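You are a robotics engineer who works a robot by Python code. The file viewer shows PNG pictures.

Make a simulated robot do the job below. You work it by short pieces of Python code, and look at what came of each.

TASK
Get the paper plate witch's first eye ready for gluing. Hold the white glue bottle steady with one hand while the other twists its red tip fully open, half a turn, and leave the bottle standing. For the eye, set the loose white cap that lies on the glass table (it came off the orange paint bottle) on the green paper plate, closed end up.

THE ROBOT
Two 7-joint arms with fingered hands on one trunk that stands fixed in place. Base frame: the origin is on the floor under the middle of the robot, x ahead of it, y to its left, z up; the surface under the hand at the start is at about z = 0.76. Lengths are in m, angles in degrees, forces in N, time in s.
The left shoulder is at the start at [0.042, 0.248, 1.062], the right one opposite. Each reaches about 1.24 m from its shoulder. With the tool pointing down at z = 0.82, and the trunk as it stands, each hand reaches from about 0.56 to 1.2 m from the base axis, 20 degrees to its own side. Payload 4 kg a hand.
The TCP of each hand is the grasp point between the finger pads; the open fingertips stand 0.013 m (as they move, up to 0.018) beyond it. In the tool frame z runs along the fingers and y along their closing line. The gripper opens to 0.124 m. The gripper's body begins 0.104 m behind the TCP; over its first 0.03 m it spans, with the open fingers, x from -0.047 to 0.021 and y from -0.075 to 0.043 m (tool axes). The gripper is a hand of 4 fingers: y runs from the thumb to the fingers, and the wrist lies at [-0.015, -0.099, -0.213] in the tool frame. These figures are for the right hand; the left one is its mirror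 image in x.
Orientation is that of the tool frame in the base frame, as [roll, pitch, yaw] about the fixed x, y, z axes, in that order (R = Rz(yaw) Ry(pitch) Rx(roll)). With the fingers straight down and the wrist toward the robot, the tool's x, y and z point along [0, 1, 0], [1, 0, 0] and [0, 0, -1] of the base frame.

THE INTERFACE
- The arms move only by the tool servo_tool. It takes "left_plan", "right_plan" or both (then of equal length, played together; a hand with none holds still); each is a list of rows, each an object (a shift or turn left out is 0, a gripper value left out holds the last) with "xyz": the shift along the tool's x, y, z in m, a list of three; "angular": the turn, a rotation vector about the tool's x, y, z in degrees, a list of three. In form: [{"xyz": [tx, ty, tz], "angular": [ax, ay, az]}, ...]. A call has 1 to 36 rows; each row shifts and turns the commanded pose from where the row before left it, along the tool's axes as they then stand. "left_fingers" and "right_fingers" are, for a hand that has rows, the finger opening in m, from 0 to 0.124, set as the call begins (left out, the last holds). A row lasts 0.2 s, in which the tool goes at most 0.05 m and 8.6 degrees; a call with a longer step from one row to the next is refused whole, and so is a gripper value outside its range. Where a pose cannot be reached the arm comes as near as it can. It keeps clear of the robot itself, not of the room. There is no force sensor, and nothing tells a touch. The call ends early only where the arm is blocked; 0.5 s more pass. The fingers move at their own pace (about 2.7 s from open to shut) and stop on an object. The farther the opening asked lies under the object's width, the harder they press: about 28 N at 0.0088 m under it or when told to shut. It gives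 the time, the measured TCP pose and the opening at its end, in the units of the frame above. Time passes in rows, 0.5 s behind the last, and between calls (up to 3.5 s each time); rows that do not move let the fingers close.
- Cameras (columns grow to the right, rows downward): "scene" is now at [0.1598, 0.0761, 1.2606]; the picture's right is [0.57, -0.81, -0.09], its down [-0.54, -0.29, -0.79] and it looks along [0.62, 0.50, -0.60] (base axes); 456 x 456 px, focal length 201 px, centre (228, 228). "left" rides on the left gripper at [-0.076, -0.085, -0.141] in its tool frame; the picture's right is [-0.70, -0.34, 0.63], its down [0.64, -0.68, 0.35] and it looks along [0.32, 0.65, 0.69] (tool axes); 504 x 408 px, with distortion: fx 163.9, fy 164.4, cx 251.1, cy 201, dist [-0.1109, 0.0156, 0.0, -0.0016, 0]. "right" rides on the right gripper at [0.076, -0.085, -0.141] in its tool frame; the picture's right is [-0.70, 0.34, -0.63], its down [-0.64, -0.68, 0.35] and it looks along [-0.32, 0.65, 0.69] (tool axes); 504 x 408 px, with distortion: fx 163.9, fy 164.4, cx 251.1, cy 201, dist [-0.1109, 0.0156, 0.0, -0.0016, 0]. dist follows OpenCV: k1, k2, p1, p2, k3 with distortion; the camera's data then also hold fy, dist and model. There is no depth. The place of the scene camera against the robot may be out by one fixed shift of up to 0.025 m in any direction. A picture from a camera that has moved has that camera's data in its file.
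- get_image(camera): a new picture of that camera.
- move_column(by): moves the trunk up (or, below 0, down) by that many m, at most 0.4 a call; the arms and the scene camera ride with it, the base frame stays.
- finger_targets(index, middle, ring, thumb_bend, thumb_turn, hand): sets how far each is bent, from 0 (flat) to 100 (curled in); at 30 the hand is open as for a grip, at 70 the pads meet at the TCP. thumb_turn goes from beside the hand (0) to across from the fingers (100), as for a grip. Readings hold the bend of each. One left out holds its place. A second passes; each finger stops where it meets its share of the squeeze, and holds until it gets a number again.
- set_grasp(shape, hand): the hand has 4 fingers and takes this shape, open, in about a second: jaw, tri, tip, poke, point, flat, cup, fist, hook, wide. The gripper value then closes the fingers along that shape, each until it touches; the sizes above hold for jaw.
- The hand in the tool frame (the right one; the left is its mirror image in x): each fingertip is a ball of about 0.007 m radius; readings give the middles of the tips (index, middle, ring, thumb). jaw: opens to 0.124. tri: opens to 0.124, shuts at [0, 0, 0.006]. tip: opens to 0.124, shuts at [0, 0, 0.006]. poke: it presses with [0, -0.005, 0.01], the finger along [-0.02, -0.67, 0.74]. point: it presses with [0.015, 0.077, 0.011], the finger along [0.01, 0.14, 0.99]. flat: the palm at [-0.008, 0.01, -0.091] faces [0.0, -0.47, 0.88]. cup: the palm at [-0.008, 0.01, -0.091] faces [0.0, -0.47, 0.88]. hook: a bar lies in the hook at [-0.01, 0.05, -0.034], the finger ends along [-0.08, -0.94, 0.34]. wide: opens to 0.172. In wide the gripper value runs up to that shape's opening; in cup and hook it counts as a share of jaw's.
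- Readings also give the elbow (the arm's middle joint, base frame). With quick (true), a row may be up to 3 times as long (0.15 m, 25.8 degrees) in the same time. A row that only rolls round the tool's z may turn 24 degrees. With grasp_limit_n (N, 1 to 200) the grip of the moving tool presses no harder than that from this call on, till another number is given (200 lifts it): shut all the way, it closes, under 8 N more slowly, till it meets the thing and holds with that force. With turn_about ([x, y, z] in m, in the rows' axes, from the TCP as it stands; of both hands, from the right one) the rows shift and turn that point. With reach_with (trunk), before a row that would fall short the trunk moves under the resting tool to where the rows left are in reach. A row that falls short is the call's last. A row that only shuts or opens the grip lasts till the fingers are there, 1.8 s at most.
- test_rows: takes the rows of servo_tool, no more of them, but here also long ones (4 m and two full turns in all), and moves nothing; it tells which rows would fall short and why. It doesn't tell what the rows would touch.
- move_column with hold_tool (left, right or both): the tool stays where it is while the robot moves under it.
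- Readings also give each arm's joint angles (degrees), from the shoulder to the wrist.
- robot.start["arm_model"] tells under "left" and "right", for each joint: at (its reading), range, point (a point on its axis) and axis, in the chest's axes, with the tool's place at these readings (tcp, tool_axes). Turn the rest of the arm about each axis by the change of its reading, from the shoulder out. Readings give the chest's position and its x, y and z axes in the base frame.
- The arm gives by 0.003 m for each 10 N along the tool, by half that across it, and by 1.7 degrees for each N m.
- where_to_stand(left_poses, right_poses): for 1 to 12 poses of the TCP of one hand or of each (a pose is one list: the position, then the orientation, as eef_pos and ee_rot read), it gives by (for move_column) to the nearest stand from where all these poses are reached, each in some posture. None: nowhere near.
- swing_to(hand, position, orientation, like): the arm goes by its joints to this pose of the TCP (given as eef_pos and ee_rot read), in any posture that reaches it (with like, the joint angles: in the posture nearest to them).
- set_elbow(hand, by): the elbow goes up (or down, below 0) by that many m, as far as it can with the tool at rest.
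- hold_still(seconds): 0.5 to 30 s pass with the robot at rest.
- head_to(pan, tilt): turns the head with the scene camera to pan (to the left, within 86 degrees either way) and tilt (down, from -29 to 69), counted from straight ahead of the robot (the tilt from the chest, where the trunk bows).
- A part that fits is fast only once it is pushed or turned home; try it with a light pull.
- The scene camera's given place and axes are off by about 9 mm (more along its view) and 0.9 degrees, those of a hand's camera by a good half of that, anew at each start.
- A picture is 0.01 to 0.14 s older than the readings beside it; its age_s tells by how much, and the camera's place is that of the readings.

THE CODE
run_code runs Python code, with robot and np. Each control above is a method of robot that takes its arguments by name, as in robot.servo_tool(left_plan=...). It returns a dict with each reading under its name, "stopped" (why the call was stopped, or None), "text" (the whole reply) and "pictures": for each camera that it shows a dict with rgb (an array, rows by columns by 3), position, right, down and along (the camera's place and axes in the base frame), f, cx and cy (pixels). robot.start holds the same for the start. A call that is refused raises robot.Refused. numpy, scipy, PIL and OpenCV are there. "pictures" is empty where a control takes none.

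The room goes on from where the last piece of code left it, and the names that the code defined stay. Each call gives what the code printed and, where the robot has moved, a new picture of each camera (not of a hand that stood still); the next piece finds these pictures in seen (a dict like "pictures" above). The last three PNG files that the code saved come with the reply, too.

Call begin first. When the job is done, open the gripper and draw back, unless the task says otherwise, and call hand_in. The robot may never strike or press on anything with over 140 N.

Request:
begin()

```text
The code runs in /workdir/runs/start0.
clock: 0.0
left_eef_pos: [0.4139, 0.6033, 1.1523]
left_ee_rot: [-179.9, 0.0, 89.9]
left_opening: 0.1236
left_shape: jaw
left_bend: [30.0, 30.0, 30.0, 30.0, 98.0]
left_fingertips: [[-0.0078, 0.0685, 0.0048], [0.0088, 0.0688, 0.005], [0.0265, 0.0699, 0.0002], [-0.0001, -0.069, 0.0006]]
left_joint angles: [2.1, 79.1, 60.3, 122.3, 91.7, -107.6, 23.8]
left_elbow: [0.0537, 0.7658, 0.9941]
right_eef_pos: [0.8217, 0.014, 1.1379]
right_ee_rot: [-179.9, 0.1, 90.0]
right_opening: 0.1238
right_shape: jaw
right_bend: [30.0, 30.0, 30.0, 30.0, 98.0]
right_fingertips: [[0.0081, 0.0691, 0.0056], [-0.0088, 0.0685, 0.005], [-0.0259, 0.0699, 0.0003], [0.0004, -0.0691, 0.0004]]
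right_joint angles: [107.8, 20.6, -68.7, 87.0, -117.0, 98.1, -120.5]
right_elbow: [0.5305, -0.4031, 1.155]
trunk travel left (down, up): [-0.225, 0.253]
chest position: [0.0074, 0.0031, 1.0659]
chest axes: [[0.9875, -0.0008, -0.1573], [0.0002, 1.0, -0.0036], [0.1573, 0.0035, 0.9875]]
head pan, tilt: [35.5, 29.7]
at 0 s; pictures: scene, right, left
```

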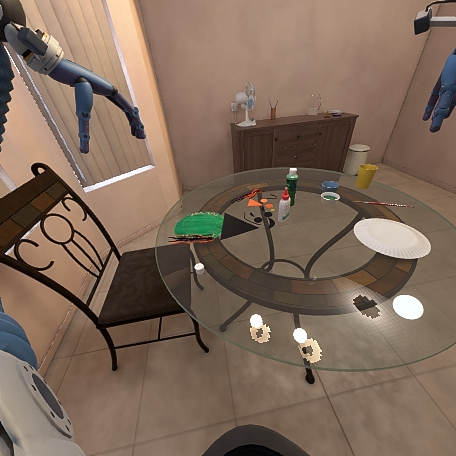

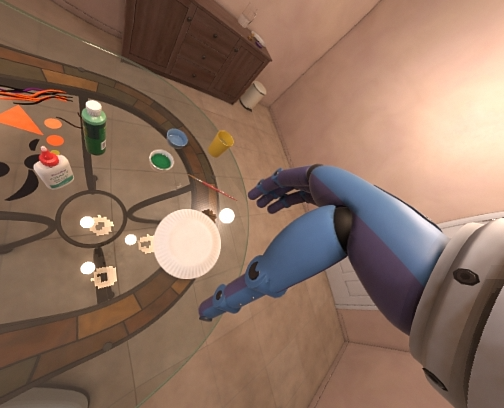

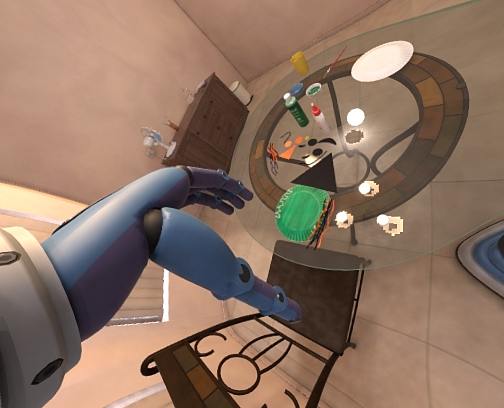

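```python
import numpy as np, cv2
from PIL import Image
S=robot.start
print(S.keys())
for k,p in S['pictures'].items():
    print(k,{a:b for a,b in p.items() if a!='rgb'})
print(S['arm_model'])
def save(p,name,sc=3,box=None):
    im=Image.fromarray(p['rgb'] if isinstance(p,dict) else p)
    if box: im=im.crop(box)
    im=im.resize((int(im.width*sc),int(im.height*sc)),Image.BICUBIC); im.save(name)
P=S['pictures']
save(P['scene'],'a.png',4,(140,140,456,400))
save(P['right'],'b.png',4,(0,70,270,330))
save(P['left'],'c.png',4,(230,20,490,290))
```

```text
dict_keys(['stopped', 'text', 'clock', 'left_eef_pos', 'left_ee_rot', 'left_opening', 'left_shape', 'left_bend', 'left_fingertips', 'left_joint angles', 'left_elbow', 'right_eef_pos', 'right_ee_rot', 'right_opening', 'right_shape', 'right_bend', 'right_fingertips', 'right_joint angles', 'right_elbow', 'trunk travel left (down, up)', 'chest position', 'chest axes', 'head pan, tilt', 'pictures', 'arm_model'])
scene {'position': array([0.1598, 0.0761, 1.2606]), 'right': array([ 0.5726, -0.815 , -0.0883]), 'down': array([-0.5354, -0.2902, -0.7932]), 'along': array([ 0.6208,  0.5015, -0.6025]), 'f': 201.4, 'cx': 228.0, 'cy': 228.0, 'age_s': 0.032}
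right {'position': array([0.7359, 0.0914, 1.2802]), 'right': array([ 0.3391, -0.6949,  0.6342]), 'down': array([-0.6811, -0.6463, -0.3439]), 'along': array([ 0.6489, -0.3153, -0.6925]), 'f': 163.9, 'cx': 251.1, 'cy': 201.0, 'fy': 164.4, 'dist': array([-0.1109,  0.0156,  0.    , -0.0016,  0.    ]), 'model': 'radial', 'age_s': 0.021}
left {'position': array([0.3299, 0.5285, 1.2934]), 'right': array([-0.3387, -0.6971, -0.632 ]), 'down': array([-0.681 ,  0.6451, -0.3465]), 'along': array([ 0.6492,  0.313 , -0.6933]), 'f': 163.9, 'cx': 251.1, 'cy': 201.0, 'fy': 164.4, 'dist': array([-0.1109,  0.0156,  0.    , -0.0016,  0.    ]), 'model': 'radial', 'age_s': 0.05}
{'left': {'at': [2.06, 79.15, 60.33, 122.3, 91.71, -107.58, 23.76], 'range': [[-66.0, 170.0], [-23.0, 147.0], [-147.0, 147.0], [2.0, 144.0], [-164.0, 164.0], [-115.0, 115.0], [-172.0, 172.0]], 'point': [[0.035, 0.1589, 0.002], [0.0349, 0.2442, 0.0023], [0.036, 0.3976, -0.0265], [0.0554, 0.7612, -0.0618], [0.1238, 0.7349, 0.0781], [0.2495, 0.6078, 0.3512], [0.2892, 0.6081, 0.3132]], 'axis': [[0.0006, -1.0, -0.0035], [0.9992, 0.0004, 0.0403], [-0.007, -0.9828, 0.1846], [0.8878, -0.0911, -0.4512], [-0.3853, 0.3893, -0.8367], [-0.2783, -0.9135, -0.2969], [-0.7224, -0.0047, 0.6915]], 'slides': [False, False, False, False, False, False, False], 'tcp': [0.3816, 0.5941, 0.1566], 'tool_axes': [[-0.0004, 1.0, 0.0064], [0.987, -0.0007, 0.1607], [0.1607, 0.0064, -0.987]]}, 'right': {'at': [107.78, 20.64, -68.66, 87.02, -116.99, 98.09, -120.47], 'range': [[-66.0, 170.0], [-23.0, 147.0], [-147.0, 147.0], [2.0, 144.0], [-164.0, 164.0], [-115.0, 115.0], [-172.0, 172.0]], 'point': [[0.0351, -0.1666, 0.0009], [0.0352, -0.2519, 0.0006], [0.174, -0.3069, 0.0456], [0.5053, -0.4036, 0.167], [0.5751, -0.2875, 0.2481], [0.6551, -0.0098, 0.3999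], [0.6948, -0.0096, 0.3618]], 'axis': [[0.0006, -1.0, -0.0035], [0.3095, 0.0035, -0.9509], [0.8901, -0.353, 0.2884], [-0.41, -0.3437, 0.8448], [0.2451, 0.8507, 0.465], [-0.5967, 0.5104, -0.6192], [0.722, 0.0048, -0.6919]], 'slides': [False, False, False, False, False, False, False], 'tcp': [0.787, 0.0065, 0.2054], 'tool_axes': [[-0.0008, 1.0, 0.0061], [0.9871, -0.0002, 0.1603], [0.1603, 0.0062, -0.9871]]}}
at 0 s; pictures: a.png, b.png, c.png
```

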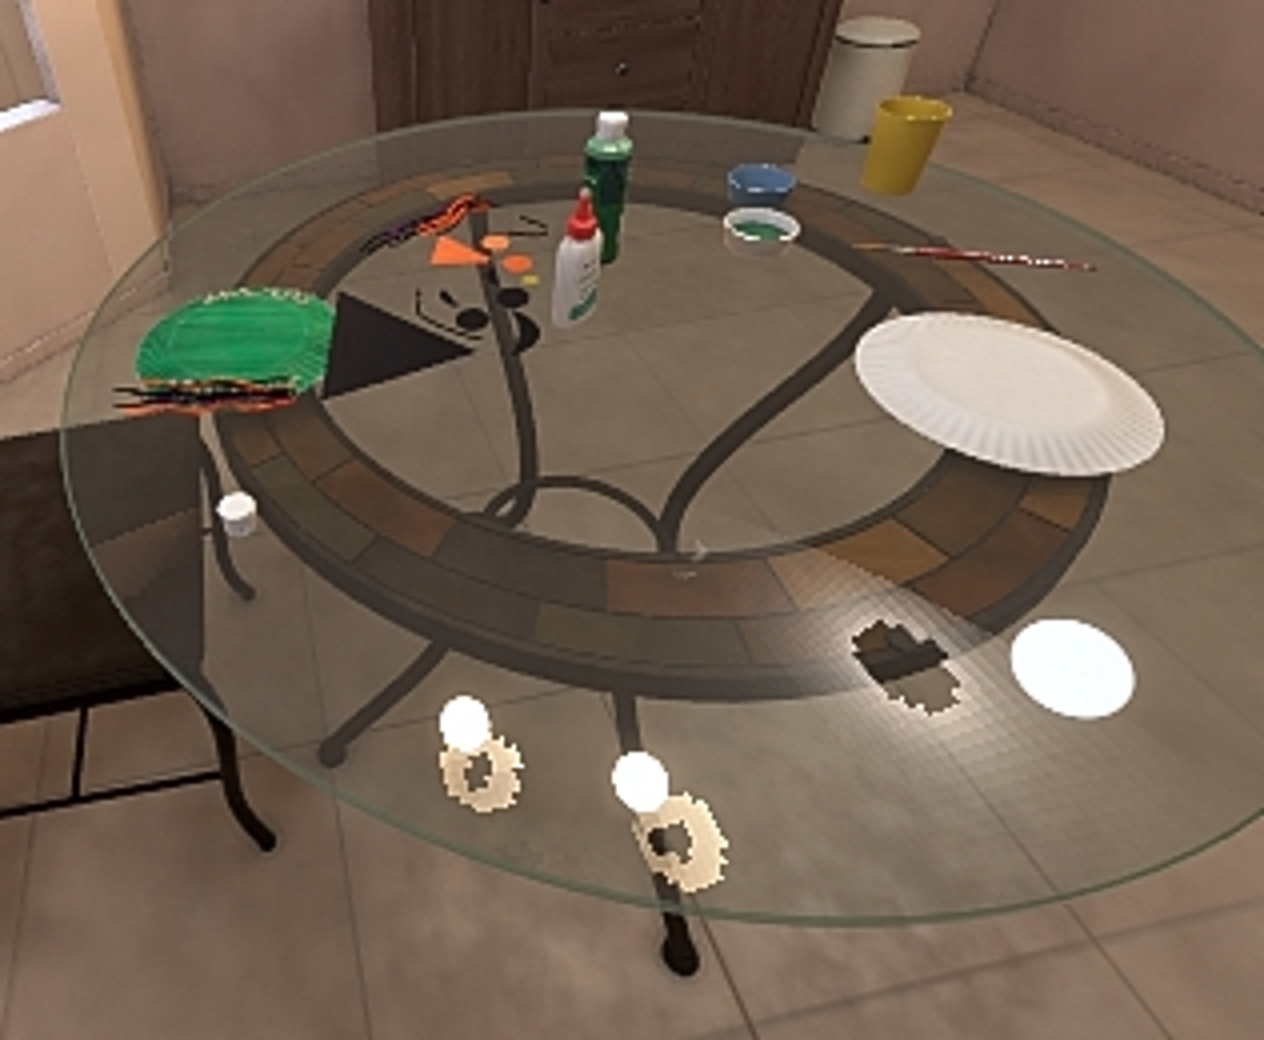

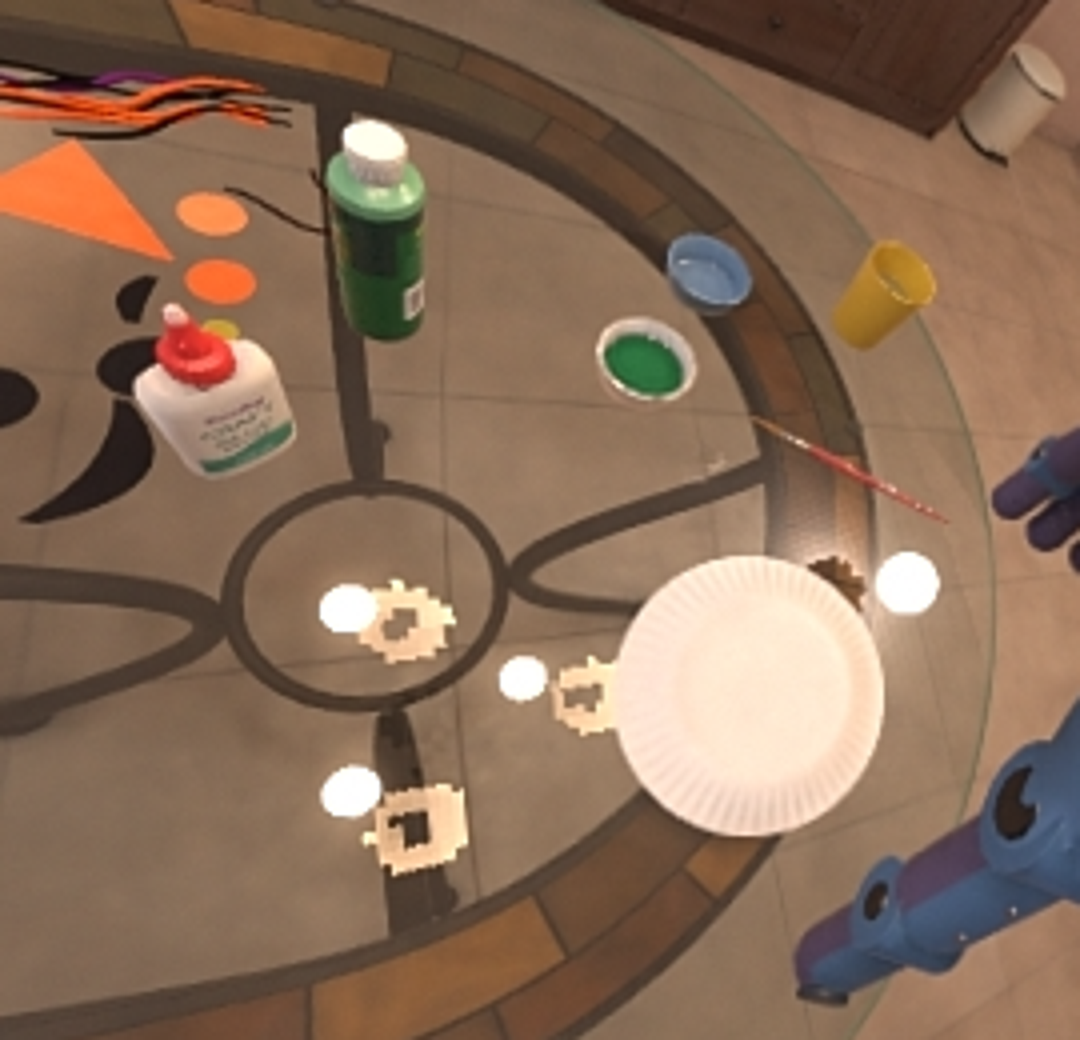

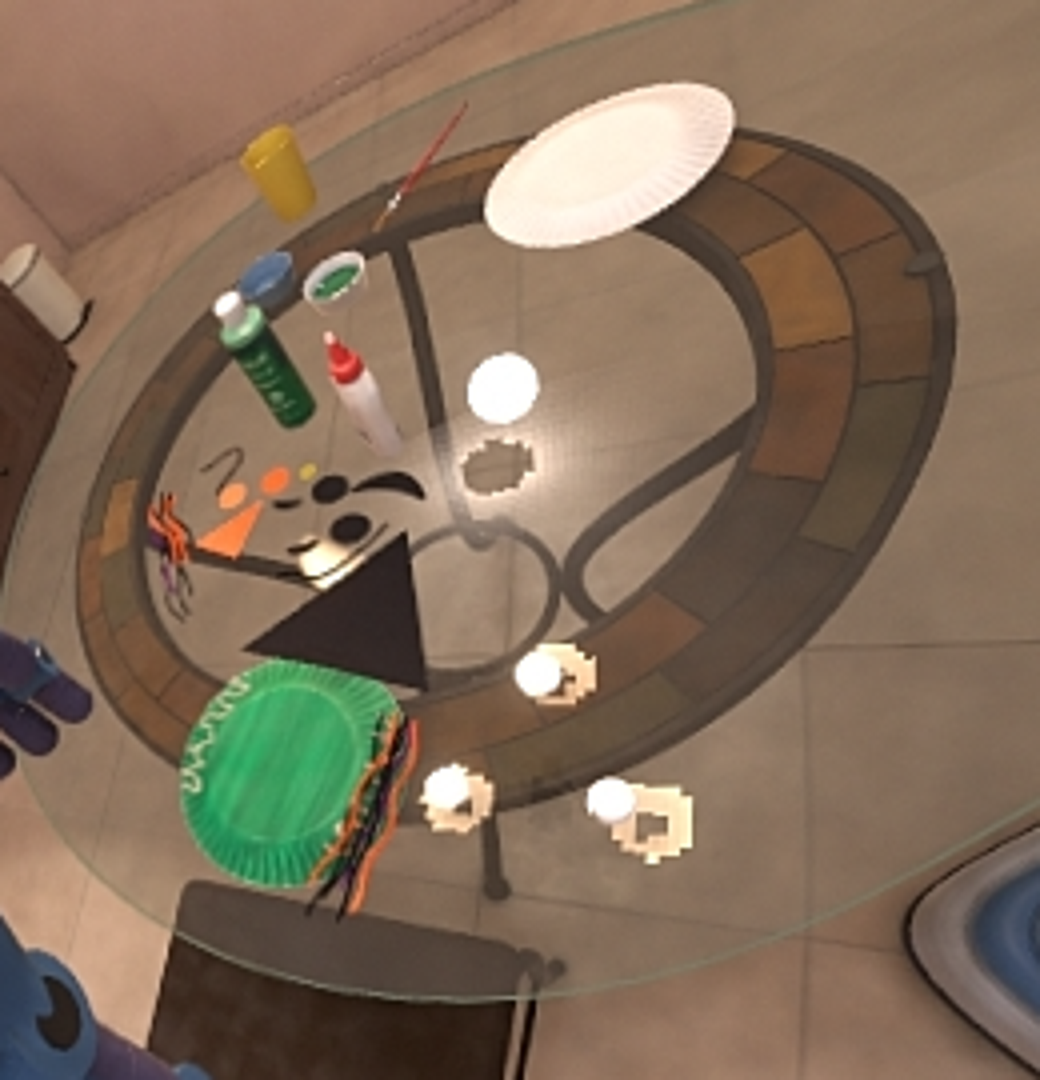

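```python
from scipy.spatial.transform import Rotation as Rot
np.set_printoptions(precision=4,suppress=True,linewidth=160)
def Kd(p):
    K=np.array([[p['f'],0,p['cx']],[0,p.get('fy',p['f']),p['cy']],[0,0,1.]])
    d=np.array(p.get('dist',np.zeros(5)),float)
    return K,d
def Rc(p):
    M=np.stack([p['right'],p['down'],p['along']],1)
    U,_,Vt=np.linalg.svd(M); return U@Vt
def ray(p,u,v):
    K,d=Kd(p)
    n=cv2.undistortPointsIter(np.array([[[u,v]]],float),K,d,None,None,(3,100,1e-9))[0,0]
    r=Rc(p)@np.array([n[0],n[1],1.]); return np.array(p['position'],float),r/np.linalg.norm(r)
def onz(p,u,v,z):
    o,r=ray(p,u,v); return o+r*(z-o[2])/r[2]
def proj(p,X):
    K,d=Kd(p); X=np.atleast_2d(np.array(X,float))
    Xc=(X-p['position'])@Rc(p)
    uv,_=cv2.projectPoints(Xc,np.zeros(3),np.zeros(3),K,d); return uv[:,0,:].squeeze()
def tri(obs):
    A=np.zeros((3,3));b=np.zeros(3);rs=[]
    for p,u,v in obs:
        o,r=ray(p,u,v);M=np.eye(3)-np.outer(r,r);A+=M;b+=M@o;rs.append((o,M))
    X=np.linalg.solve(A,b)
    return X,[round(float(np.linalg.norm(M@(X-o))),4) for o,M in rs]
sc,rt,lf=P['scene'],P['right'],P['left']
s=lambda x,y:(sc,140+x/4,140+y/4); r_=lambda x,y:(rt,x/4,70+y/4); l_=lambda x,y:(lf,230+x/4,20+y/4)
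print('glue tip',tri([s(585,188),r_(173,309),l_(329,335)]))
print('glue collar',tri([s(582,228),r_(198,358),l_(346,368)]))
print('green cap top',tri([s(612,116),r_(374,143),l_(228,303)]))
print('orange disc',tri([s(517,263),r_(220,282),l_(275,481)]))
print('orange disc2',tri([s(495,243),r_(212,213),l_(232,496)]))
print('nose tip',tri([s(491,260),r_(174,260),l_(262,501)]))
print('white plate',tri([s(1010,385),r_(750,695),l_(615,160)]))
print('cap',tri([s(237,513),l_(445,788)]))
print('green plate',tri([s(243,335),l_(290,765)]))
print('hat tip',tri([s(474,351),l_(406,532)]))
for z in (.75,.76,.77): print(z,onz(*s(237,513),z),onz(*s(243,335),z),onz(*s(573,318),z),onz(*r_(245,450),z),onz(*l_(385,445),z))
```

```text
glue tip (array([0.8339, 0.3292, 0.9083]), [0.0081, 0.0061, 0.0038])
glue collar (array([0.8338, 0.329 , 0.8671]), [0.0087, 0.0067, 0.0033])
green cap top (array([0.9553, 0.3527, 0.9296]), [0.0088, 0.0062, 0.0044])
orange disc (array([0.902 , 0.4269, 0.764 ]), [0.0088, 0.0068, 0.0034])
orange disc2 (array([0.9333, 0.4705, 0.7642]), [0.0084, 0.0071, 0.0029])
nose tip (array([0.8943, 0.4533, 0.7637]), [0.0059, 0.0049, 0.0032])
white plate (array([ 0.8954, -0.0312,  0.7702]), [0.0144, 0.0188, 0.0062])
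cap (array([0.5301, 0.5228, 0.6628]), [0.023, 0.023])
green plate (array([0.6218, 0.6011, 0.7726]), [0.008, 0.008])
hat tip (array([0.736 , 0.3861, 0.7566]), [0.003, 0.003])
0.75 [0.4546 0.458  0.75  ] [0.6533 0.6259 0.75  ] [0.8488 0.3258 0.75  ] [0.8341 0.3419 0.75  ] [0.8383 0.329  0.75  ]
0.76 [0.4488 0.4506 0.76  ] [0.6437 0.6151 0.76  ] [0.8353 0.3209 0.76  ] [0.8323 0.3372 0.76  ] [0.829  0.3327 0.76  ]
0.77 [0.443  0.4431 0.77  ] [0.634  0.6044 0.77  ] [0.8218 0.316  0.77  ] [0.8304 0.3325 0.77  ] [0.8196 0.3363 0.77  ]
at 0 s; pictures: none, as the robot has not moved
```

```python
print((proj(lf,[0.445,0.447,0.77])-[230,20])*4)
views=[]
for pan,tilt in [(45,50),(20,35),(-10,35),(70,35)]:
    r=robot.head_to(pan=pan,tilt=tilt)
    p=robot.get_image(camera='scene')['pictures']['scene']; views.append(p)
print(r['text'])
save(views[0],'a.png',2.5); save(views[1],'b.png',2.5)
save(np.hstack([views[2]['rgb'],views[3]['rgb']]),'c.png',1.5)
robot.head_to(pan=30,tilt=35)
```

```text
[596.4337 798.3715]
clock: 5.8
left_eef_pos: [0.4135, 0.6035, 1.1522]
left_ee_rot: [-179.9, 0.1, 90.0]
left_opening: 0.1236
left_shape: jaw
left_bend: [30.0, 30.0, 30.0, 30.0, 98.0]
left_fingertips: [[-0.0078, 0.0685, 0.0048], [0.0088, 0.0688, 0.005], [0.0265, 0.0699, 0.0002], [-0.0001, -0.069, 0.0006]]
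left_joint angles: [2.1, 79.1, 60.3, 122.3, 91.8, -107.7, 23.8]
left_elbow: [0.0537, 0.7658, 0.9941]
right_eef_pos: [0.8214, 0.0142, 1.1381]
right_ee_rot: [-179.9, 0.1, 90.0]
right_opening: 0.1238
right_shape: jaw
right_bend: [30.0, 30.0, 30.0, 30.0, 98.0]
right_fingertips: [[0.0081, 0.0691, 0.0056], [-0.0088, 0.0685, 0.005], [-0.0259, 0.0699, 0.0003], [0.0004, -0.0691, 0.0004]]
right_joint angles: [107.8, 20.6, -68.7, 87.0, -116.9, 98.2, -120.5]
right_elbow: [0.532, -0.4009, 1.1545]
trunk travel left (down, up): [-0.225, 0.253]
chest position: [0.0075, 0.0031, 1.0659]
chest axes: [[0.9875, -0.0006, -0.1573], [0.0, 1.0, -0.0036], [0.1573, 0.0036, 0.9875]]
head pan, tilt: [69.9, 35.0]
at 7 s; pictures: scene, a.png, b.png, c.png
```

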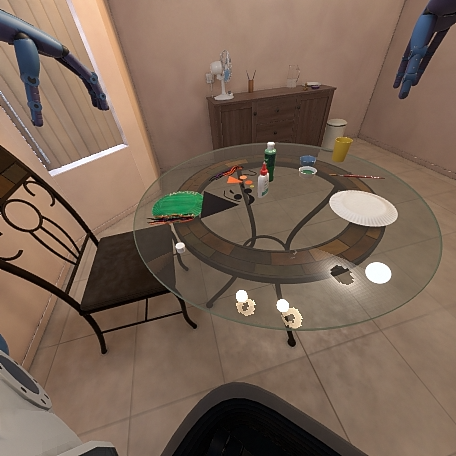

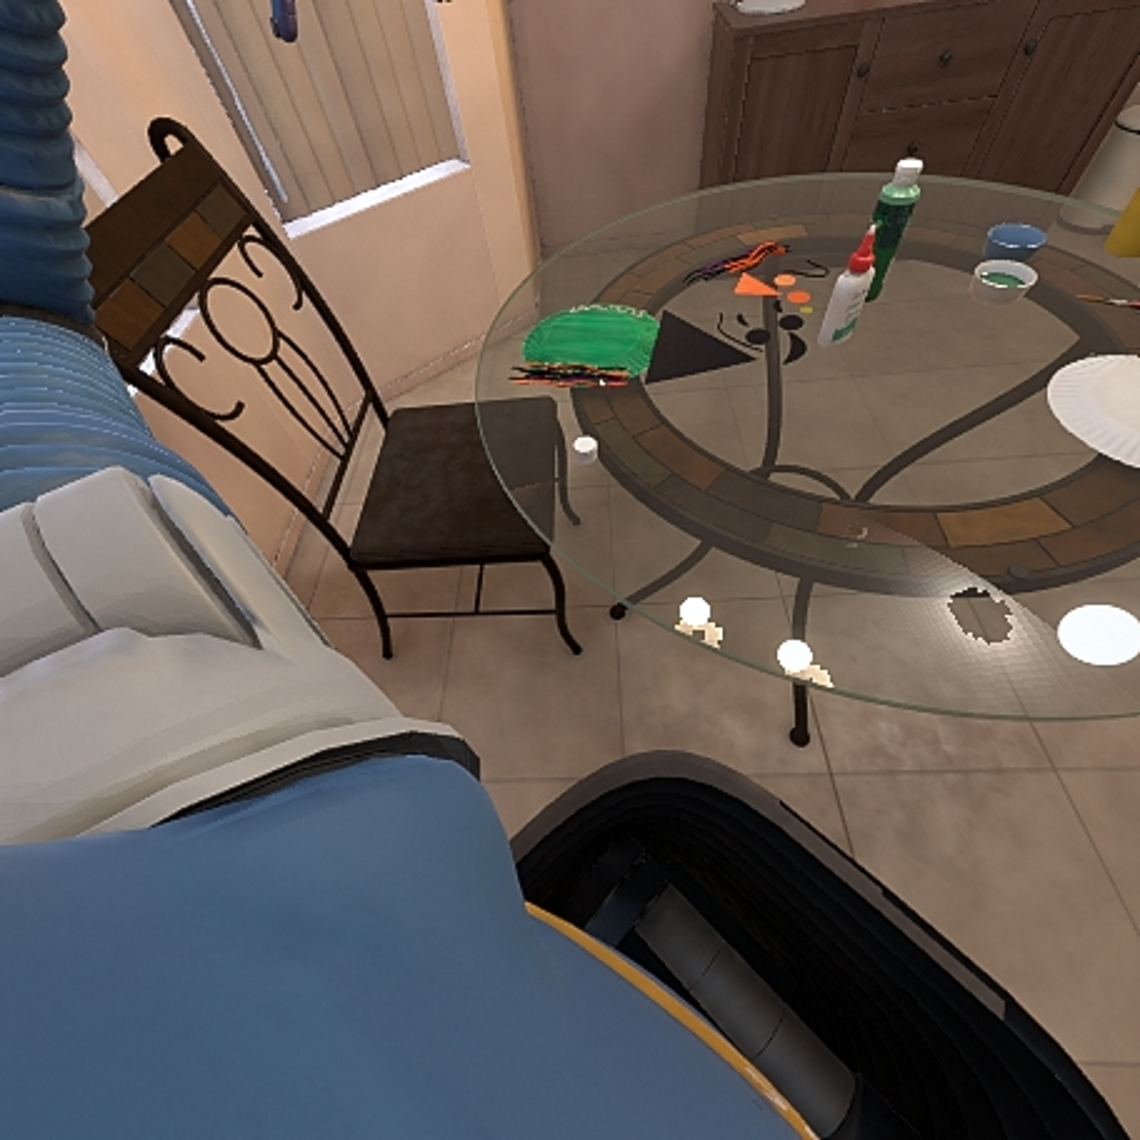

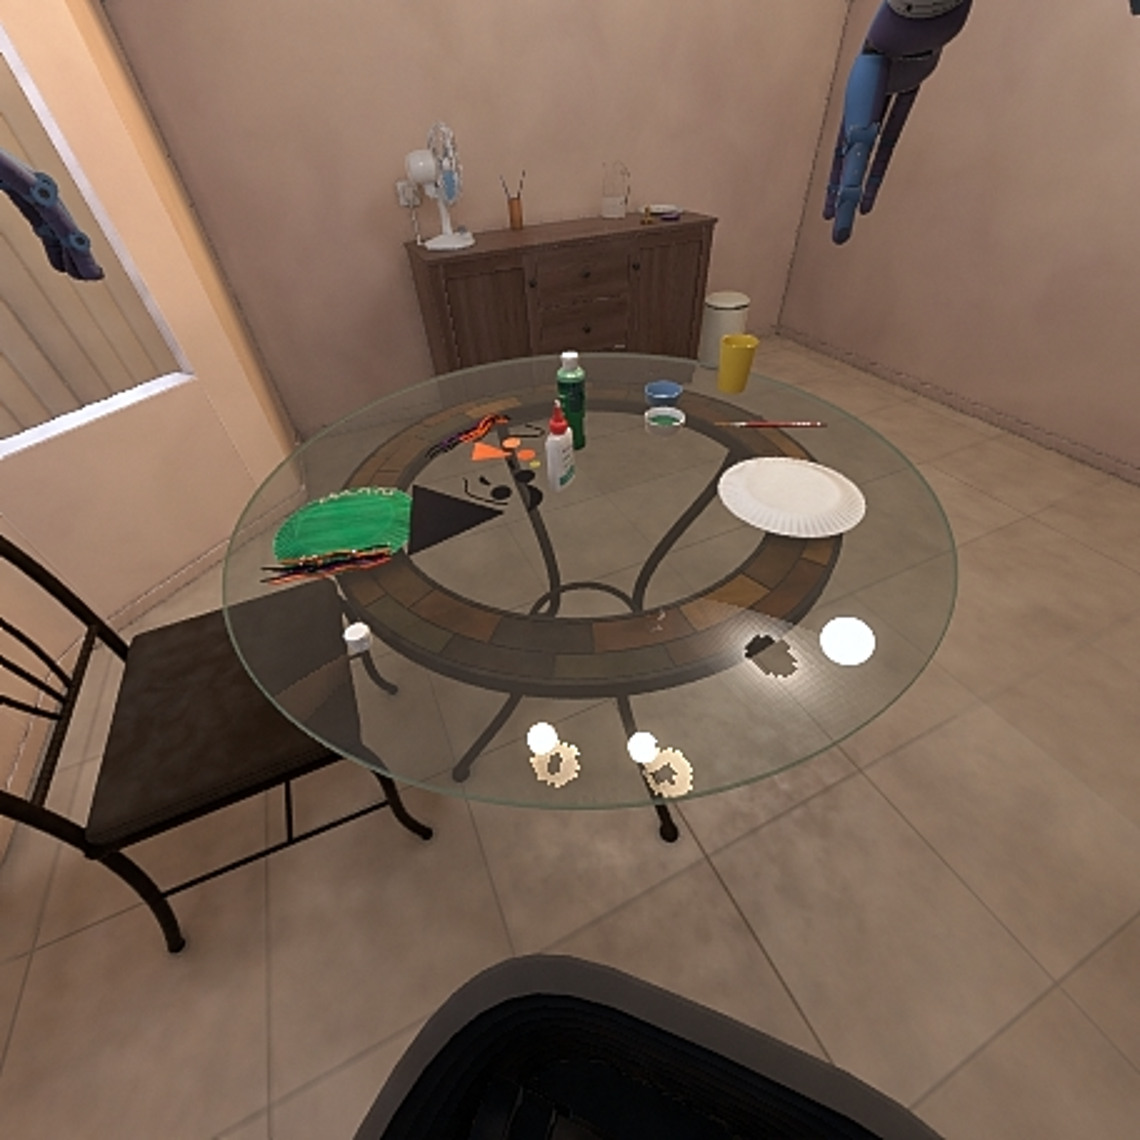

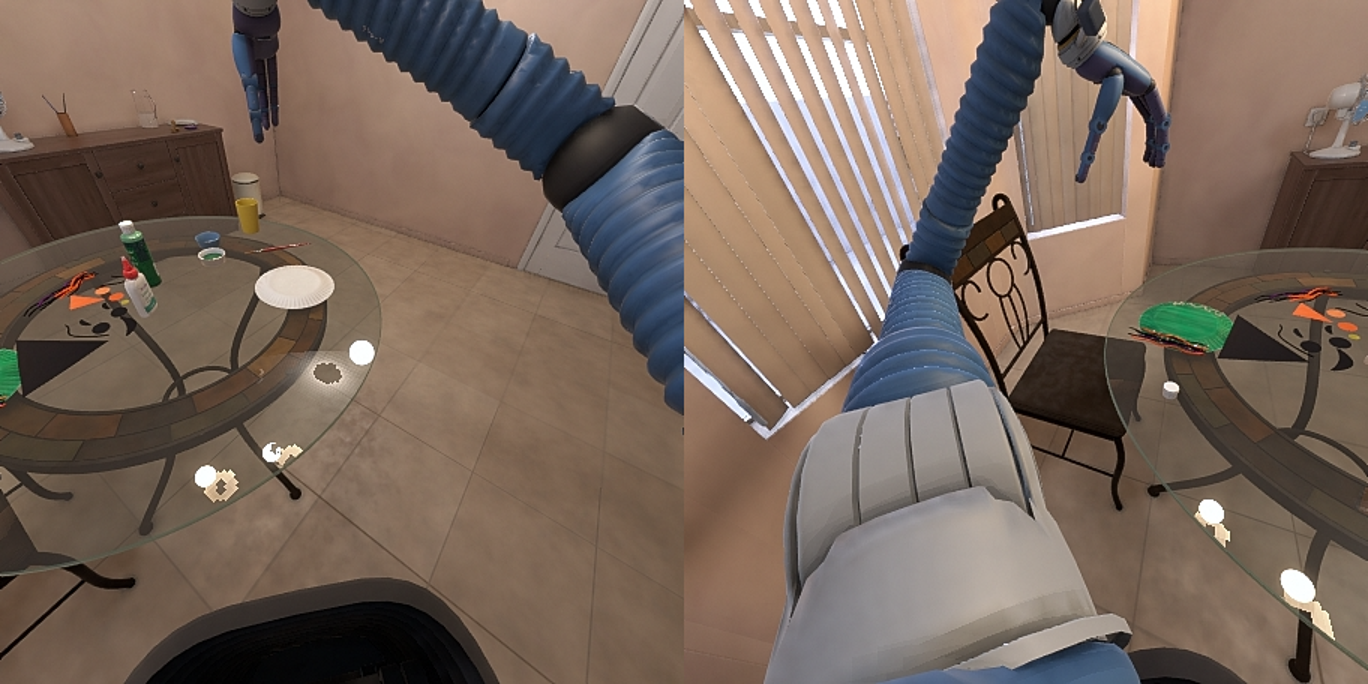

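```python
def Rm(e): return Rot.from_euler('xyz',e,degrees=True).as_matrix()
def eul(R): return Rot.from_matrix(R).as_euler('xyz',degrees=True)
last={}
def upd(r):
    for k,v in r.items():
        if k not in('pictures',): last[k]=v
    return r
upd(robot.hold_still(seconds=0.5))
def pose(h): return np.array(last[h+'_eef_pos'],float),Rm(last[h+'_ee_rot'])
def rows_between(p0,R0,p1,R1,v=0.03,w=6.,n=None):
    rv=Rot.from_matrix(R0.T@R1).as_rotvec()
    if n is None: n=max(1,int(np.ceil(np.linalg.norm(p1-p0)/v)),int(np.ceil(np.degrees(np.linalg.norm(rv))/w)))
    rows=[];R=R0
    for i in range(n):
        rows.append({'xyz':[float(x) for x in R.T@(p1-p0)/n],'angular':[float(x) for x in np.degrees(rv)/n]})
        R=R@Rot.from_rotvec(rv/n).as_matrix()
    return rows
def st(h=None):
    for k in ([h] if h else ['left','right']):
        print(k,np.array(last[k+'_eef_pos']),last[k+'_ee_rot'],'open',last[k+'_opening'],'q',last[k+'_joint angles'],'elb',last[k+'_elbow'])
def go(h,p=None,R=None,v=0.03,w=6.,f=None,quiet=False,**kw):
    p0,R0=pose(h)
    p=p0 if p is None else np.array(p,float); R=R0 if R is None else R
    rows=rows_between(p0,R0,p,R,v,w)
    for i in range(0,len(rows),36):
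        a={h+'_plan':rows[i:i+36]}
        if f is not None: a[h+'_fingers']=f
        r=upd(robot.servo_tool(**a,**kw))
        if r['stopped']: print('STOPPED',r['stopped']); break
    p1,R1=pose(h)
    if not quiet:
        st(h); print('  err',p1-p,np.degrees(Rot.from_matrix(R1@R.T).as_rotvec()))
    return r
def test(h,p,R,v=0.04,w=8):
    p0,R0=pose(h)
    r=robot.test_rows(**{h+'_plan':rows_between(p0,R0,np.array(p,float),R,v,w)[:36]}); print(r['text'])
def pic(c): return robot.get_image(camera=c)['pictures'][c]
print(tri([(sc,38,166),(lf,148,364)]))
print(tri([(views[0],165/2.5,125/2.5),(lf,148,364)]))
print(tri([(sc,121,253),(lf,272,253)]))
for u,v in [(160,245),(190,315),(260,355),(330,371),(400,368),(450,345),(290,167),(200,177)]: print(onz(sc,u,v,.76))
R0=Rm([180,0,90])
test('left',[0.5,0.5,0.95],R0)
test('left',[0.445,0.447,0.78],R0)
```

```text
(array([0.3677, 1.1968, 1.0305]), [0.0064, 0.0064])
(array([0.3694, 1.1758, 1.0369]), [0.0029, 0.0029])
(array([0.427 , 0.7277, 0.8308]), [0.0964, 0.0964])
[0.459  0.6648 0.76  ]
[0.3116 0.3618 0.76  ]
[0.3276 0.1608 0.76  ]
[0.3793 0.0276 0.76  ]
[ 0.4602 -0.0853  0.76  ]
[ 0.5657 -0.1678  0.76  ]
[1.3928 0.5112 0.76  ]
[1.0299 0.961  0.76  ]
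every row is in reach
left fingertips at the last pose, as now bent (base frame): [[0.568, 0.49, 0.947], [0.568, 0.507, 0.947], [0.569, 0.524, 0.952], [0.43, 0.498, 0.951]]
left hand would fall short: row 10 (row 10: joint 4 at its end (1 is at the shoulder); short by 0.013 m and 0.0 degrees; the last pose is in reach with the trunk moved by 0.05 m; with reach_with the robot looks for a place from which the rows are in reach)
left fingertips at the last pose, as now bent (base frame): [[0.513, 0.437, 0.777], [0.513, 0.454, 0.777], [0.514, 0.471, 0.782], [0.375, 0.445, 0.781]]
at 8 s; pictures: scene
```

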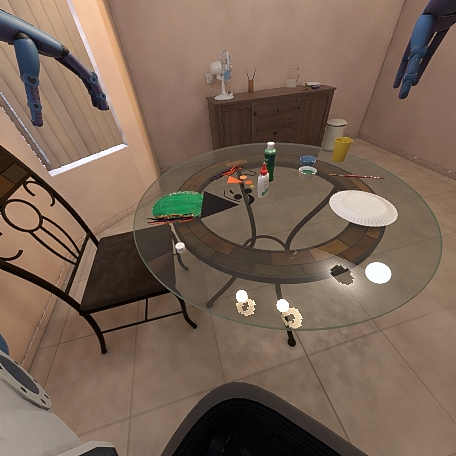

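```python
go('left',[0.50,0.50,0.90],R0)
L1=pic('left'); save(L1,'a.png',2.5)
print(proj(L1,[0.445,0.447,0.77]))
```

```text
left [0.5011 0.4968 0.9007] [-179.9, 0.1, 89.9] open 0.1236 q [-9.3, 73.0, 36.5, 135.9, 68.8, -83.4, 34.6] elb [0.0301, 0.7502, 0.9276]
  err [ 0.0011 -0.0032  0.0007] [-0.0999  0.1001 -0.1001]
[355.3993 266.8167]
at 11 s; pictures: scene, left, a.png
```

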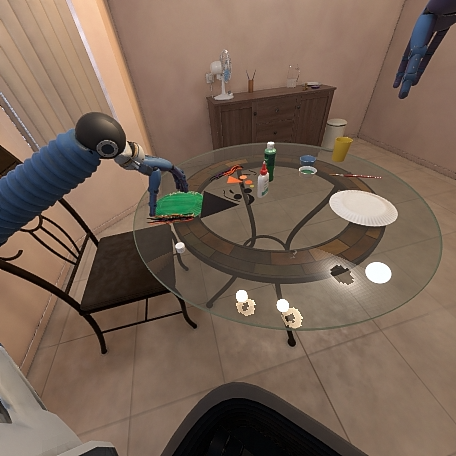

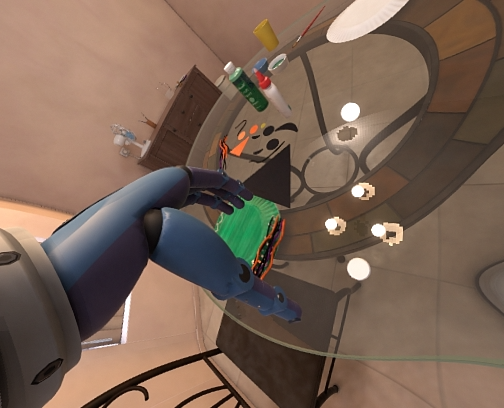

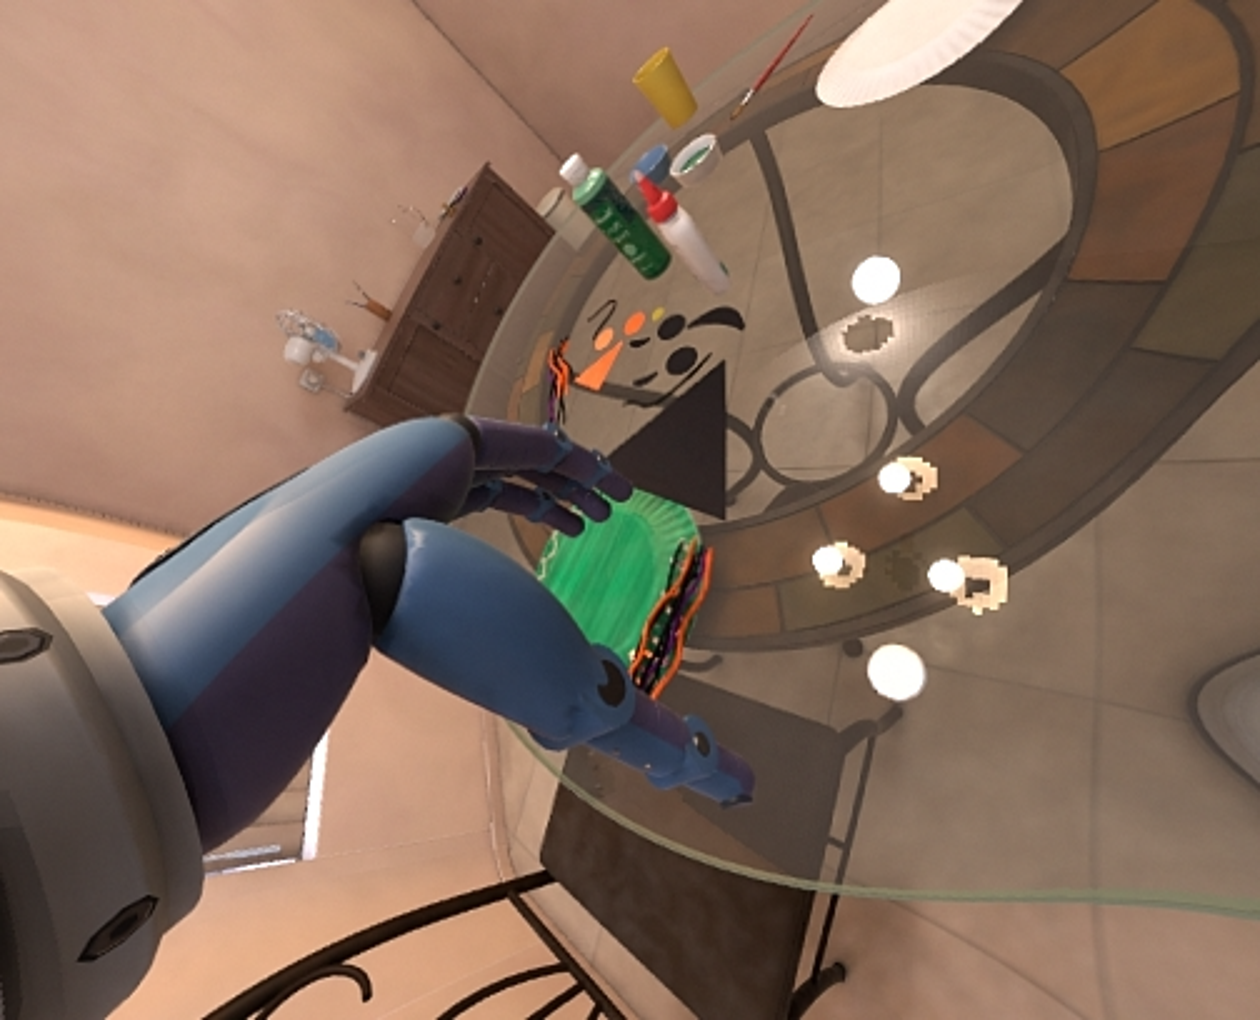

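```python
save(L1,'a.png',12,(330,240,390,300))
save(views[0],'b.png',16,(214,160,254,200))
print(tri([(L1,358.5,268.6),(lf,382.7,220),(sc,199.4,267.3)]))
print(tri([(L1,358.5,268.6),(lf,382.7,220)]))
AM=S['arm_model']
def chest():
    return np.array(last['chest position']),np.array(last['chest axes']).T
def fk(h,q,full=False,ch=None):
    m=AM[h]; T=np.eye(4); pts=[];axs=[]
    for i in range(7):
        a=np.array(m['axis'][i]);a=a/np.linalg.norm(a);p=np.array(m['point'][i])
        pts.append(T[:3,:3]@p+T[:3,3]);axs.append(T[:3,:3]@a)
        Ri=Rot.from_rotvec(a*np.radians(q[i]-m['at'][i])).as_matrix()
        Ti=np.eye(4);Ti[:3,:3]=Ri;Ti[:3,3]=p-Ri@p;T=T@Ti
    cp,cR=ch or chest()
    p=cp+cR@(T[:3,:3]@np.array(m['tcp'])+T[:3,3]); R=cR@T[:3,:3]@np.array(m['tool_axes']).T
    if full: return p,R,np.array([cp+cR@x for x in pts]),np.array([cR@x for x in axs])
    return p,R
print(fk('left',last['left_joint angles'],True)); print(last['chest position'],last['chest axes'])
```

```text
(array([0.4403, 0.4425, 0.7757]), [0.0021, 0.0029, 0.0031])
(array([0.4385, 0.4434, 0.7788]), [0.0019, 0.0019])
(array([0.4976, 0.4933, 0.9081]), array([[ 0.001 ,  1.    ,  0.0035],
       [ 1.    , -0.0011,  0.0026],
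       [ 0.0027,  0.0035, -1.    ]]), array([[0.0426, 0.1616, 1.0614],
       [0.0425, 0.2469, 1.0615],
       [0.0283, 0.3962, 1.0182],
       [0.0296, 0.7506, 0.9278],
       [0.1627, 0.6926, 0.99  ],
       [0.3977, 0.5079, 1.121 ],
       [0.4309, 0.508 , 1.0773]]), array([[ 0.    , -1.    , -0.0004],
       [ 0.9504,  0.0001, -0.3112],
       [ 0.091 , -0.9564,  0.2775],
       [ 0.326 , -0.2347, -0.9158],
       [-0.7202,  0.5659, -0.4014],
       [-0.4532, -0.8218, -0.3455],
       [-0.6047, -0.0015,  0.7965]]))
[0.0077, 0.0027, 1.0655] [[0.9875, -0.0005, -0.1578], [0.0, 1.0, -0.0032], [0.1578, 0.0032, 0.9875]]
at 11 s; pictures: a.png, b.png
```

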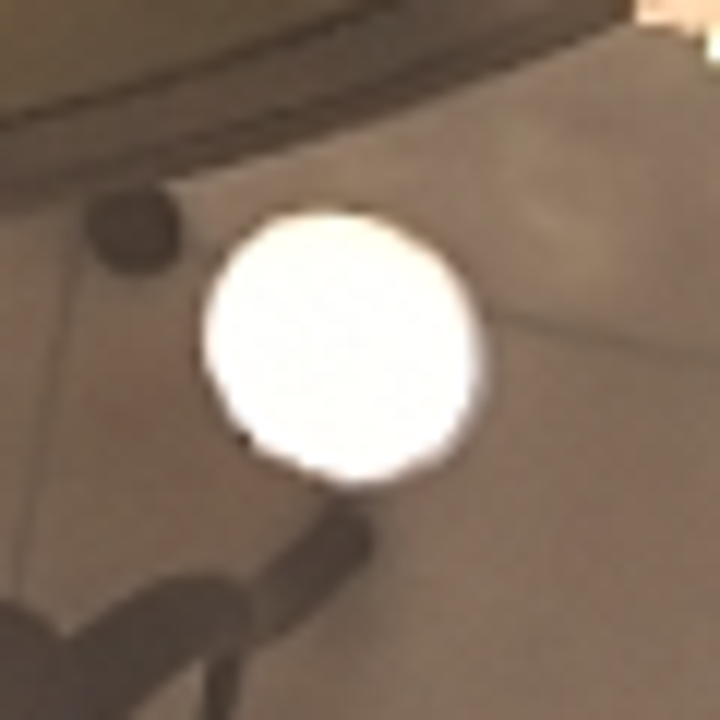

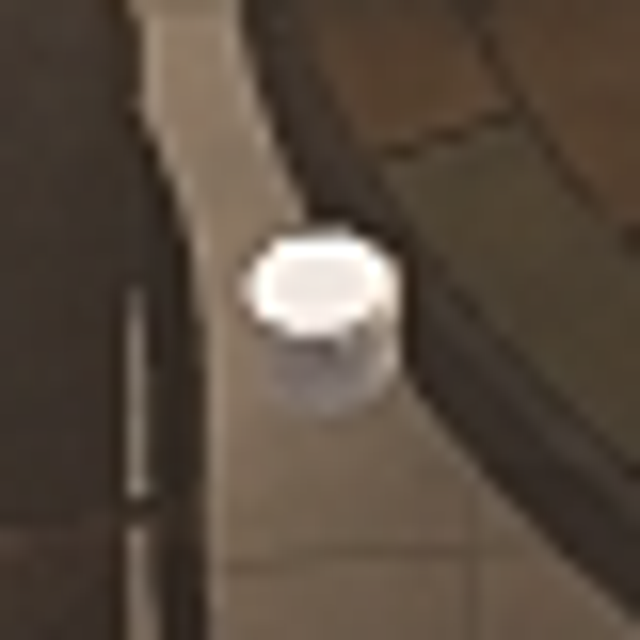

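```python
from scipy.optimize import least_squares
def Rdown(yaw,tilt=0):
    # tool y points horizontally along 'yaw'
    y=np.array([np.cos(np.radians(yaw)),np.sin(np.radians(yaw)),0]);z=np.array([0,0,-1.])
    R=np.stack([np.cross(y,z),y,z],1)
    return R@Rot.from_euler('x',tilt,degrees=True).as_matrix()
def Rside(h,yaw,pitch):
    c,s_=np.cos(np.radians(yaw)),np.sin(np.radians(yaw))
    z=np.array([c*np.cos(np.radians(pitch)),s_*np.cos(np.radians(pitch)),-np.sin(np.radians(pitch))])
    y=np.array([-s_,c,0]) if h=='left' else np.array([s_,-c,0])
    return np.stack([np.cross(y,z),y,z],1)
def ik(h,p,R,q0):
    lo,hi=np.array(AM[h]['range']).T; q0=np.clip(q0,lo+1,hi-1)
    def f(q):
        a,b=fk(h,q); return np.r_[(a-p)*100,Rot.from_matrix(b@R.T).as_rotvec()*30,(q-q0)*0.002]
    r=least_squares(f,q0,bounds=(lo+.5,hi-.5)); return r.x,np.linalg.norm(r.fun[:6])
G=np.array([0.834,0.331])
q=np.array(last['right_joint angles'])
for yaw in range(0,181,20):
    q,e=ik('right',np.r_[G,0.89],Rdown(yaw),q); print(yaw,q.round(0),round(e,2),fk('right',q,True)[2][3].round(2))
q=np.array(last['right_joint angles'])
for yaw in range(0,-121,-20):
    q,e=ik('right',np.r_[G,0.89],Rdown(yaw),q); print(yaw,q.round(0),round(e,2),fk('right',q,True)[2][3].round(2))
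q=np.array(last['left_joint angles'])
for pit in (60,45,30,15,0):
    q,e=ik('left',np.r_[G,0.815],Rside('left',-20,pit),q); print(pit,q.round(0),round(e,2),fk('left',q,True)[2][[3,5]].round(2).tolist())
test('right',[0.86,0.20,0.93],Rdown(60))
```

```text
0 [  97.  -10.  -81.   62. -131.   85. -109.] 0.0 [ 0.55 -0.12  1.05]
20 [  96.   -7.  -80.   65. -126.   75. -128.] 0.0 [ 0.55 -0.15  1.04]
40 [  94.   -5.  -77.   65. -118.   68. -150.] 0.0 [ 0.56 -0.17  1.03]
60 [ 104.   -3.  -93.   63.  -90.   53. -171.] 0.78 [ 0.56 -0.18  1.1 ]
80 [ 108.    0. -100.   73.  -90.   43. -171.] 8.95 [ 0.56 -0.22  1.14]
100 [ 119.   -0. -117.   83.  -90.   22. -171.] 16.66 [ 0.54 -0.21  1.23]
120 [ 118.  -21. -146.   37. -163.  -71.  -94.] 2.42 [ 0.5  -0.04  1.19]
140 [ 116.  -22. -146.   31. -163.  -84. -109.] 5.01 [ 0.5  -0.03  1.17]
160 [ 116.  -22. -146.   31. -163.  -92. -124.] 8.6 [ 0.5  -0.03  1.17]
180 [ 118.  -22. -146.   33. -163.  -97. -138.] 12.97 [ 0.5  -0.03  1.18]
0 [  97.  -10.  -81.   62. -131.   85. -109.] 0.0 [ 0.55 -0.12  1.05]
-20 [  97.  -14.  -82.   56. -133.   95.  -94.] 0.0 [ 0.54 -0.09  1.05]
-40 [  98.  -20.  -81.   46. -134.  104.  -81.] 0.0 [ 0.52 -0.04  1.06]
-60 [ 102.  -22.  -90.   40. -120.  109.  -63.] 1.53 [ 0.51 -0.02  1.09]
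-80 [ 103.  -22.  -91.   38. -112.  114.  -46.] 3.97 [ 0.51 -0.02  1.09]
-100 [ 106.  -22. -100.   36.  -92.  114.  -26.] 6.05 [ 0.51 -0.02  1.12]
-120 [ 108.  -22. -104.   34.  -76.  114.   -7.] 7.44 [ 0.51 -0.02  1.12]
60 [  44.   22.  -15.  108.   -5. -104.   87.] 0.0 [[0.35, 0.43, 0.68], [0.69, 0.28, 0.99]]
45 [ 37.  21. -11. 113.  -6. -91.  94.] 0.0 [[0.3, 0.43, 0.65], [0.65, 0.29, 0.96]]
30 [ 30.  20.  -8. 115. -10. -75. 102.] 0.0 [[0.25, 0.42, 0.62], [0.62, 0.3, 0.91]]
15 [ 24.  17.  -5. 115. -16. -58. 111.] 0.0 [[0.21, 0.39, 0.59], [0.6, 0.31, 0.86]]
0 [ 20.  10.  -0. 112. -24. -39. 120.] 0.0 [[0.18, 0.34, 0.57], [0.6, 0.31, 0.8]]
right hand would fall short: row 8 (row 8: joint 7 at its end (1 is at the shoulder); short by 0.019 m and 4.0 degrees; another posture of the arm reaches the last pose; with reach_with the robot looks for a place from which the rows are in reach)
right fingertips at the last pose, as now bent (base frame): [[0.886, 0.264, 0.929], [0.901, 0.255, 0.929], [0.916, 0.248, 0.934], [0.824, 0.14, 0.932]]
at 11 s; pictures: scene
```

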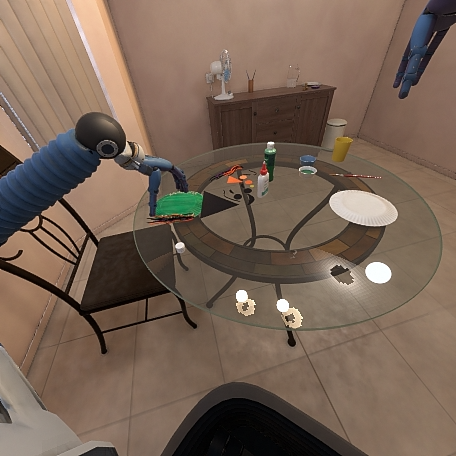

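```python
print('left twist')
for rng in (range(0,161,20),range(0,-181,-20)):
    q=np.array(last['left_joint angles'])
    for yaw in rng:
        q,e=ik('left',np.r_[G,0.89],Rdown(yaw),q); print(yaw,q.round(0),round(e,2),fk('left',q,True)[2][3].round(2))
print('right hold')
for yaw in (70,):
  q=np.array(last['right_joint angles'])
  for pit in (75,60,45,30,15):
    q,e=ik('right',np.r_[G,0.815],Rside('right',yaw,pit),q); print(pit,q.round(0),round(e,2),fk('right',q,True)[2][[3,5]].round(2).tolist())
print('right twist, other wrist')
for rng in (range(40,181,20),range(40,-81,-20)):
    q=np.array([94,-5,-77,65,62,-68,30.])
    for yaw in rng:
        q,e=ik('right',np.r_[G,0.89],Rdown(yaw),q); print(yaw,q.round(0),round(e,2),fk('right',q,True)[2][3].round(2))
```

```text
left twist
0 [ 58.  32. -20. 100.  35. -99.  23.] 0.0 [0.4  0.51 0.8 ]
20 [  59.   30.  -22.  100.   22. -107.   38.] 0.0 [0.42 0.49 0.79]
40 [  62.   30.  -28.   99.   16. -114.   56.] 0.0 [0.43 0.49 0.81]
60 [  83.   42.  -63.   95.   41. -114.   94.] 0.0 [0.44 0.57 0.97]
80 [ 101.   42.  -88.   90.   60. -114.  120.] 0.0 [0.45 0.57 1.08]
100 [ 110.   38. -103.   84.   77. -114.  140.] 0.0 [0.47 0.54 1.14]
120 [ 115.   34. -113.   77.   93. -114.  157.] 0.0 [0.48 0.51 1.18]
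140 [ 121.   29. -126.   71.  112. -111.  171.] 0.0 [0.49 0.47 1.22]
160 [ 125.   20. -146.   59.  137. -107.  171.] 3.61 [0.5  0.41 1.25]
0 [ 58.  32. -20. 100.  35. -99.  23.] 0.0 [0.4  0.51 0.8 ]
-20 [ 58.  33. -18.  97.  47. -95.   5.] 0.0 [0.4  0.52 0.8 ]
-40 [ 59.  33. -17.  93.  59. -96. -14.] 0.0 [0.41 0.52 0.81]
-60 [  61.   32.  -17.   87.   69. -100.  -32.] 0.0 [0.42 0.51 0.82]
-80 [  65.   30.  -18.   80.   77. -107.  -50.] 0.0 [0.44 0.5  0.83]
-100 [  69.   30.  -23.   74.   84. -114.  -66.] 0.0 [0.46 0.49 0.86]
-120 [  78.   35.  -44.   68.  100. -114.  -84.] 0.0 [0.46 0.53 0.93]
-140 [  92.   38.  -70.   64.  114. -114. -105.] 0.0 [0.47 0.54 1.02]
-160 [ 105.   36.  -97.   62.  124. -114. -129.] 0.0 [0.48 0.52 1.1 ]
-180 [ 114.   32. -115.   62.  126. -114. -151.] 0.0 [0.49 0.49 1.16]
right hold
75 [  89.   -7.  -81.   68. -142.   85.  -82.] 0.0 [[0.55, -0.15, 0.98], [0.72, 0.3, 1.02]]
60 [  84.   -1.  -78.   77. -148.   76.  -72.] 0.0 [[0.55, -0.2, 0.94], [0.7, 0.25, 0.99]]
45 [  78.    3.  -76.   83. -158.   66.  -63.] 0.0 [[0.53, -0.24, 0.89], [0.69, 0.21, 0.96]]
30 [  93.    7. -100.   86. -163.   50.  -25.] 0.01 [[0.56, -0.27, 1.0], [0.68, 0.18, 0.91]]
15 [ 125.  -18. -146.   86. -163.   48.   48.] 4.72 [[0.49, -0.07, 1.25], [0.65, 0.2, 0.88]]
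right twist, other wrist
40 [ 94.  -5. -77.  65.  62. -67.  30.] 0.0 [ 0.56 -0.17  1.03]
60 [ 92.  -5. -72.  61.  73. -65.   4.] 0.0 [ 0.55 -0.17  1.01]
80 [ 90.  -8. -67.  54.  83. -70. -23.] 0.0 [ 0.55 -0.15  1.  ]
100 [ 91. -12. -63.  43.  91. -79. -49.] 0.0 [ 0.54 -0.11  1.01]
120 [ 95. -20. -60.  26.  96. -90. -75.] 0.0 [ 0.52 -0.04  1.04]
140 [102. -22. -90.  17. 128. -96. -97.] 1.99 [ 0.51 -0.02  1.08]
160 [ 102.  -22.  -90.   19.  125. -103. -113.] 4.36 [ 0.51 -0.02  1.09]
180 [ 102.  -22.  -90.   22.  119. -111. -130.] 6.21 [ 0.51 -0.02  1.09]
40 [ 94.  -5. -77.  65.  62. -67.  30.] 0.0 [ 0.56 -0.17  1.03]
20 [ 95.  -7. -79.  65.  53. -75.  52.] 0.0 [ 0.55 -0.15  1.04]
0 [ 96. -10. -81.  62.  48. -85.  71.] 0.0 [ 0.55 -0.12  1.04]
-20 [ 97. -14. -81.  56.  46. -95.  86.] 0.0 [ 0.54 -0.08  1.05]
-40 [  97.  -20.  -80.   46.   45. -104.   99.] 0.0 [ 0.52 -0.04  1.06]
-60 [ 102.  -22.  -90.   40.   60. -109.  117.] 1.52 [ 0.51 -0.02  1.09]
-80 [ 103.  -22.  -91.   38.   68. -114.  134.] 3.96 [ 0.51 -0.02  1.09]
at 11 s; pictures: none, as the robot has not moved
```

```python
r=upd(robot.move_column(by=0.15)); print(r['text'])
```

```text
clock: 13.3
left_eef_pos: [0.5009, 0.4991, 1.0515]
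left_ee_rot: [179.9, 0.0, 90.1]
left_opening: 0.1236
left_shape: jaw
left_bend: [30.0, 30.0, 30.0, 30.0, 98.0]
left_fingertips: [[-0.0078, 0.0685, 0.0048], [0.0088, 0.0688, 0.005], [0.0265, 0.0699, 0.0002], [-0.0001, -0.069, 0.0006]]
left_joint angles: [-1.2, 68.0, 23.4, 133.4, 64.9, -88.4, 31.8]
left_elbow: [0.0373, 0.7344, 1.035]
right_eef_pos: [0.8228, 0.015, 1.2874]
right_ee_rot: [-180.0, 0.1, 89.9]
right_opening: 0.1238
right_shape: jaw
right_bend: [30.0, 30.0, 30.0, 30.0, 98.0]
right_fingertips: [[0.0081, 0.0691, 0.0056], [-0.0088, 0.0685, 0.005], [-0.0259, 0.0699, 0.0003], [0.0004, -0.0691, 0.0004]]
right_joint angles: [107.7, 21.4, -80.8, 83.2, -109.5, 88.8, -119.5]
right_elbow: [0.4925, -0.4049, 1.3603]
trunk travel left (down, up): [-0.375, 0.103]
chest position: [-0.0199, 0.0041, 1.2164]
chest axes: [[0.9995, -0.0001, -0.0314], [0.0, 1.0, -0.0032], [0.0314, 0.0032, 0.9995]]
head pan, tilt: [29.9, 35.0]
at 13 s; pictures: scene, right, left
```

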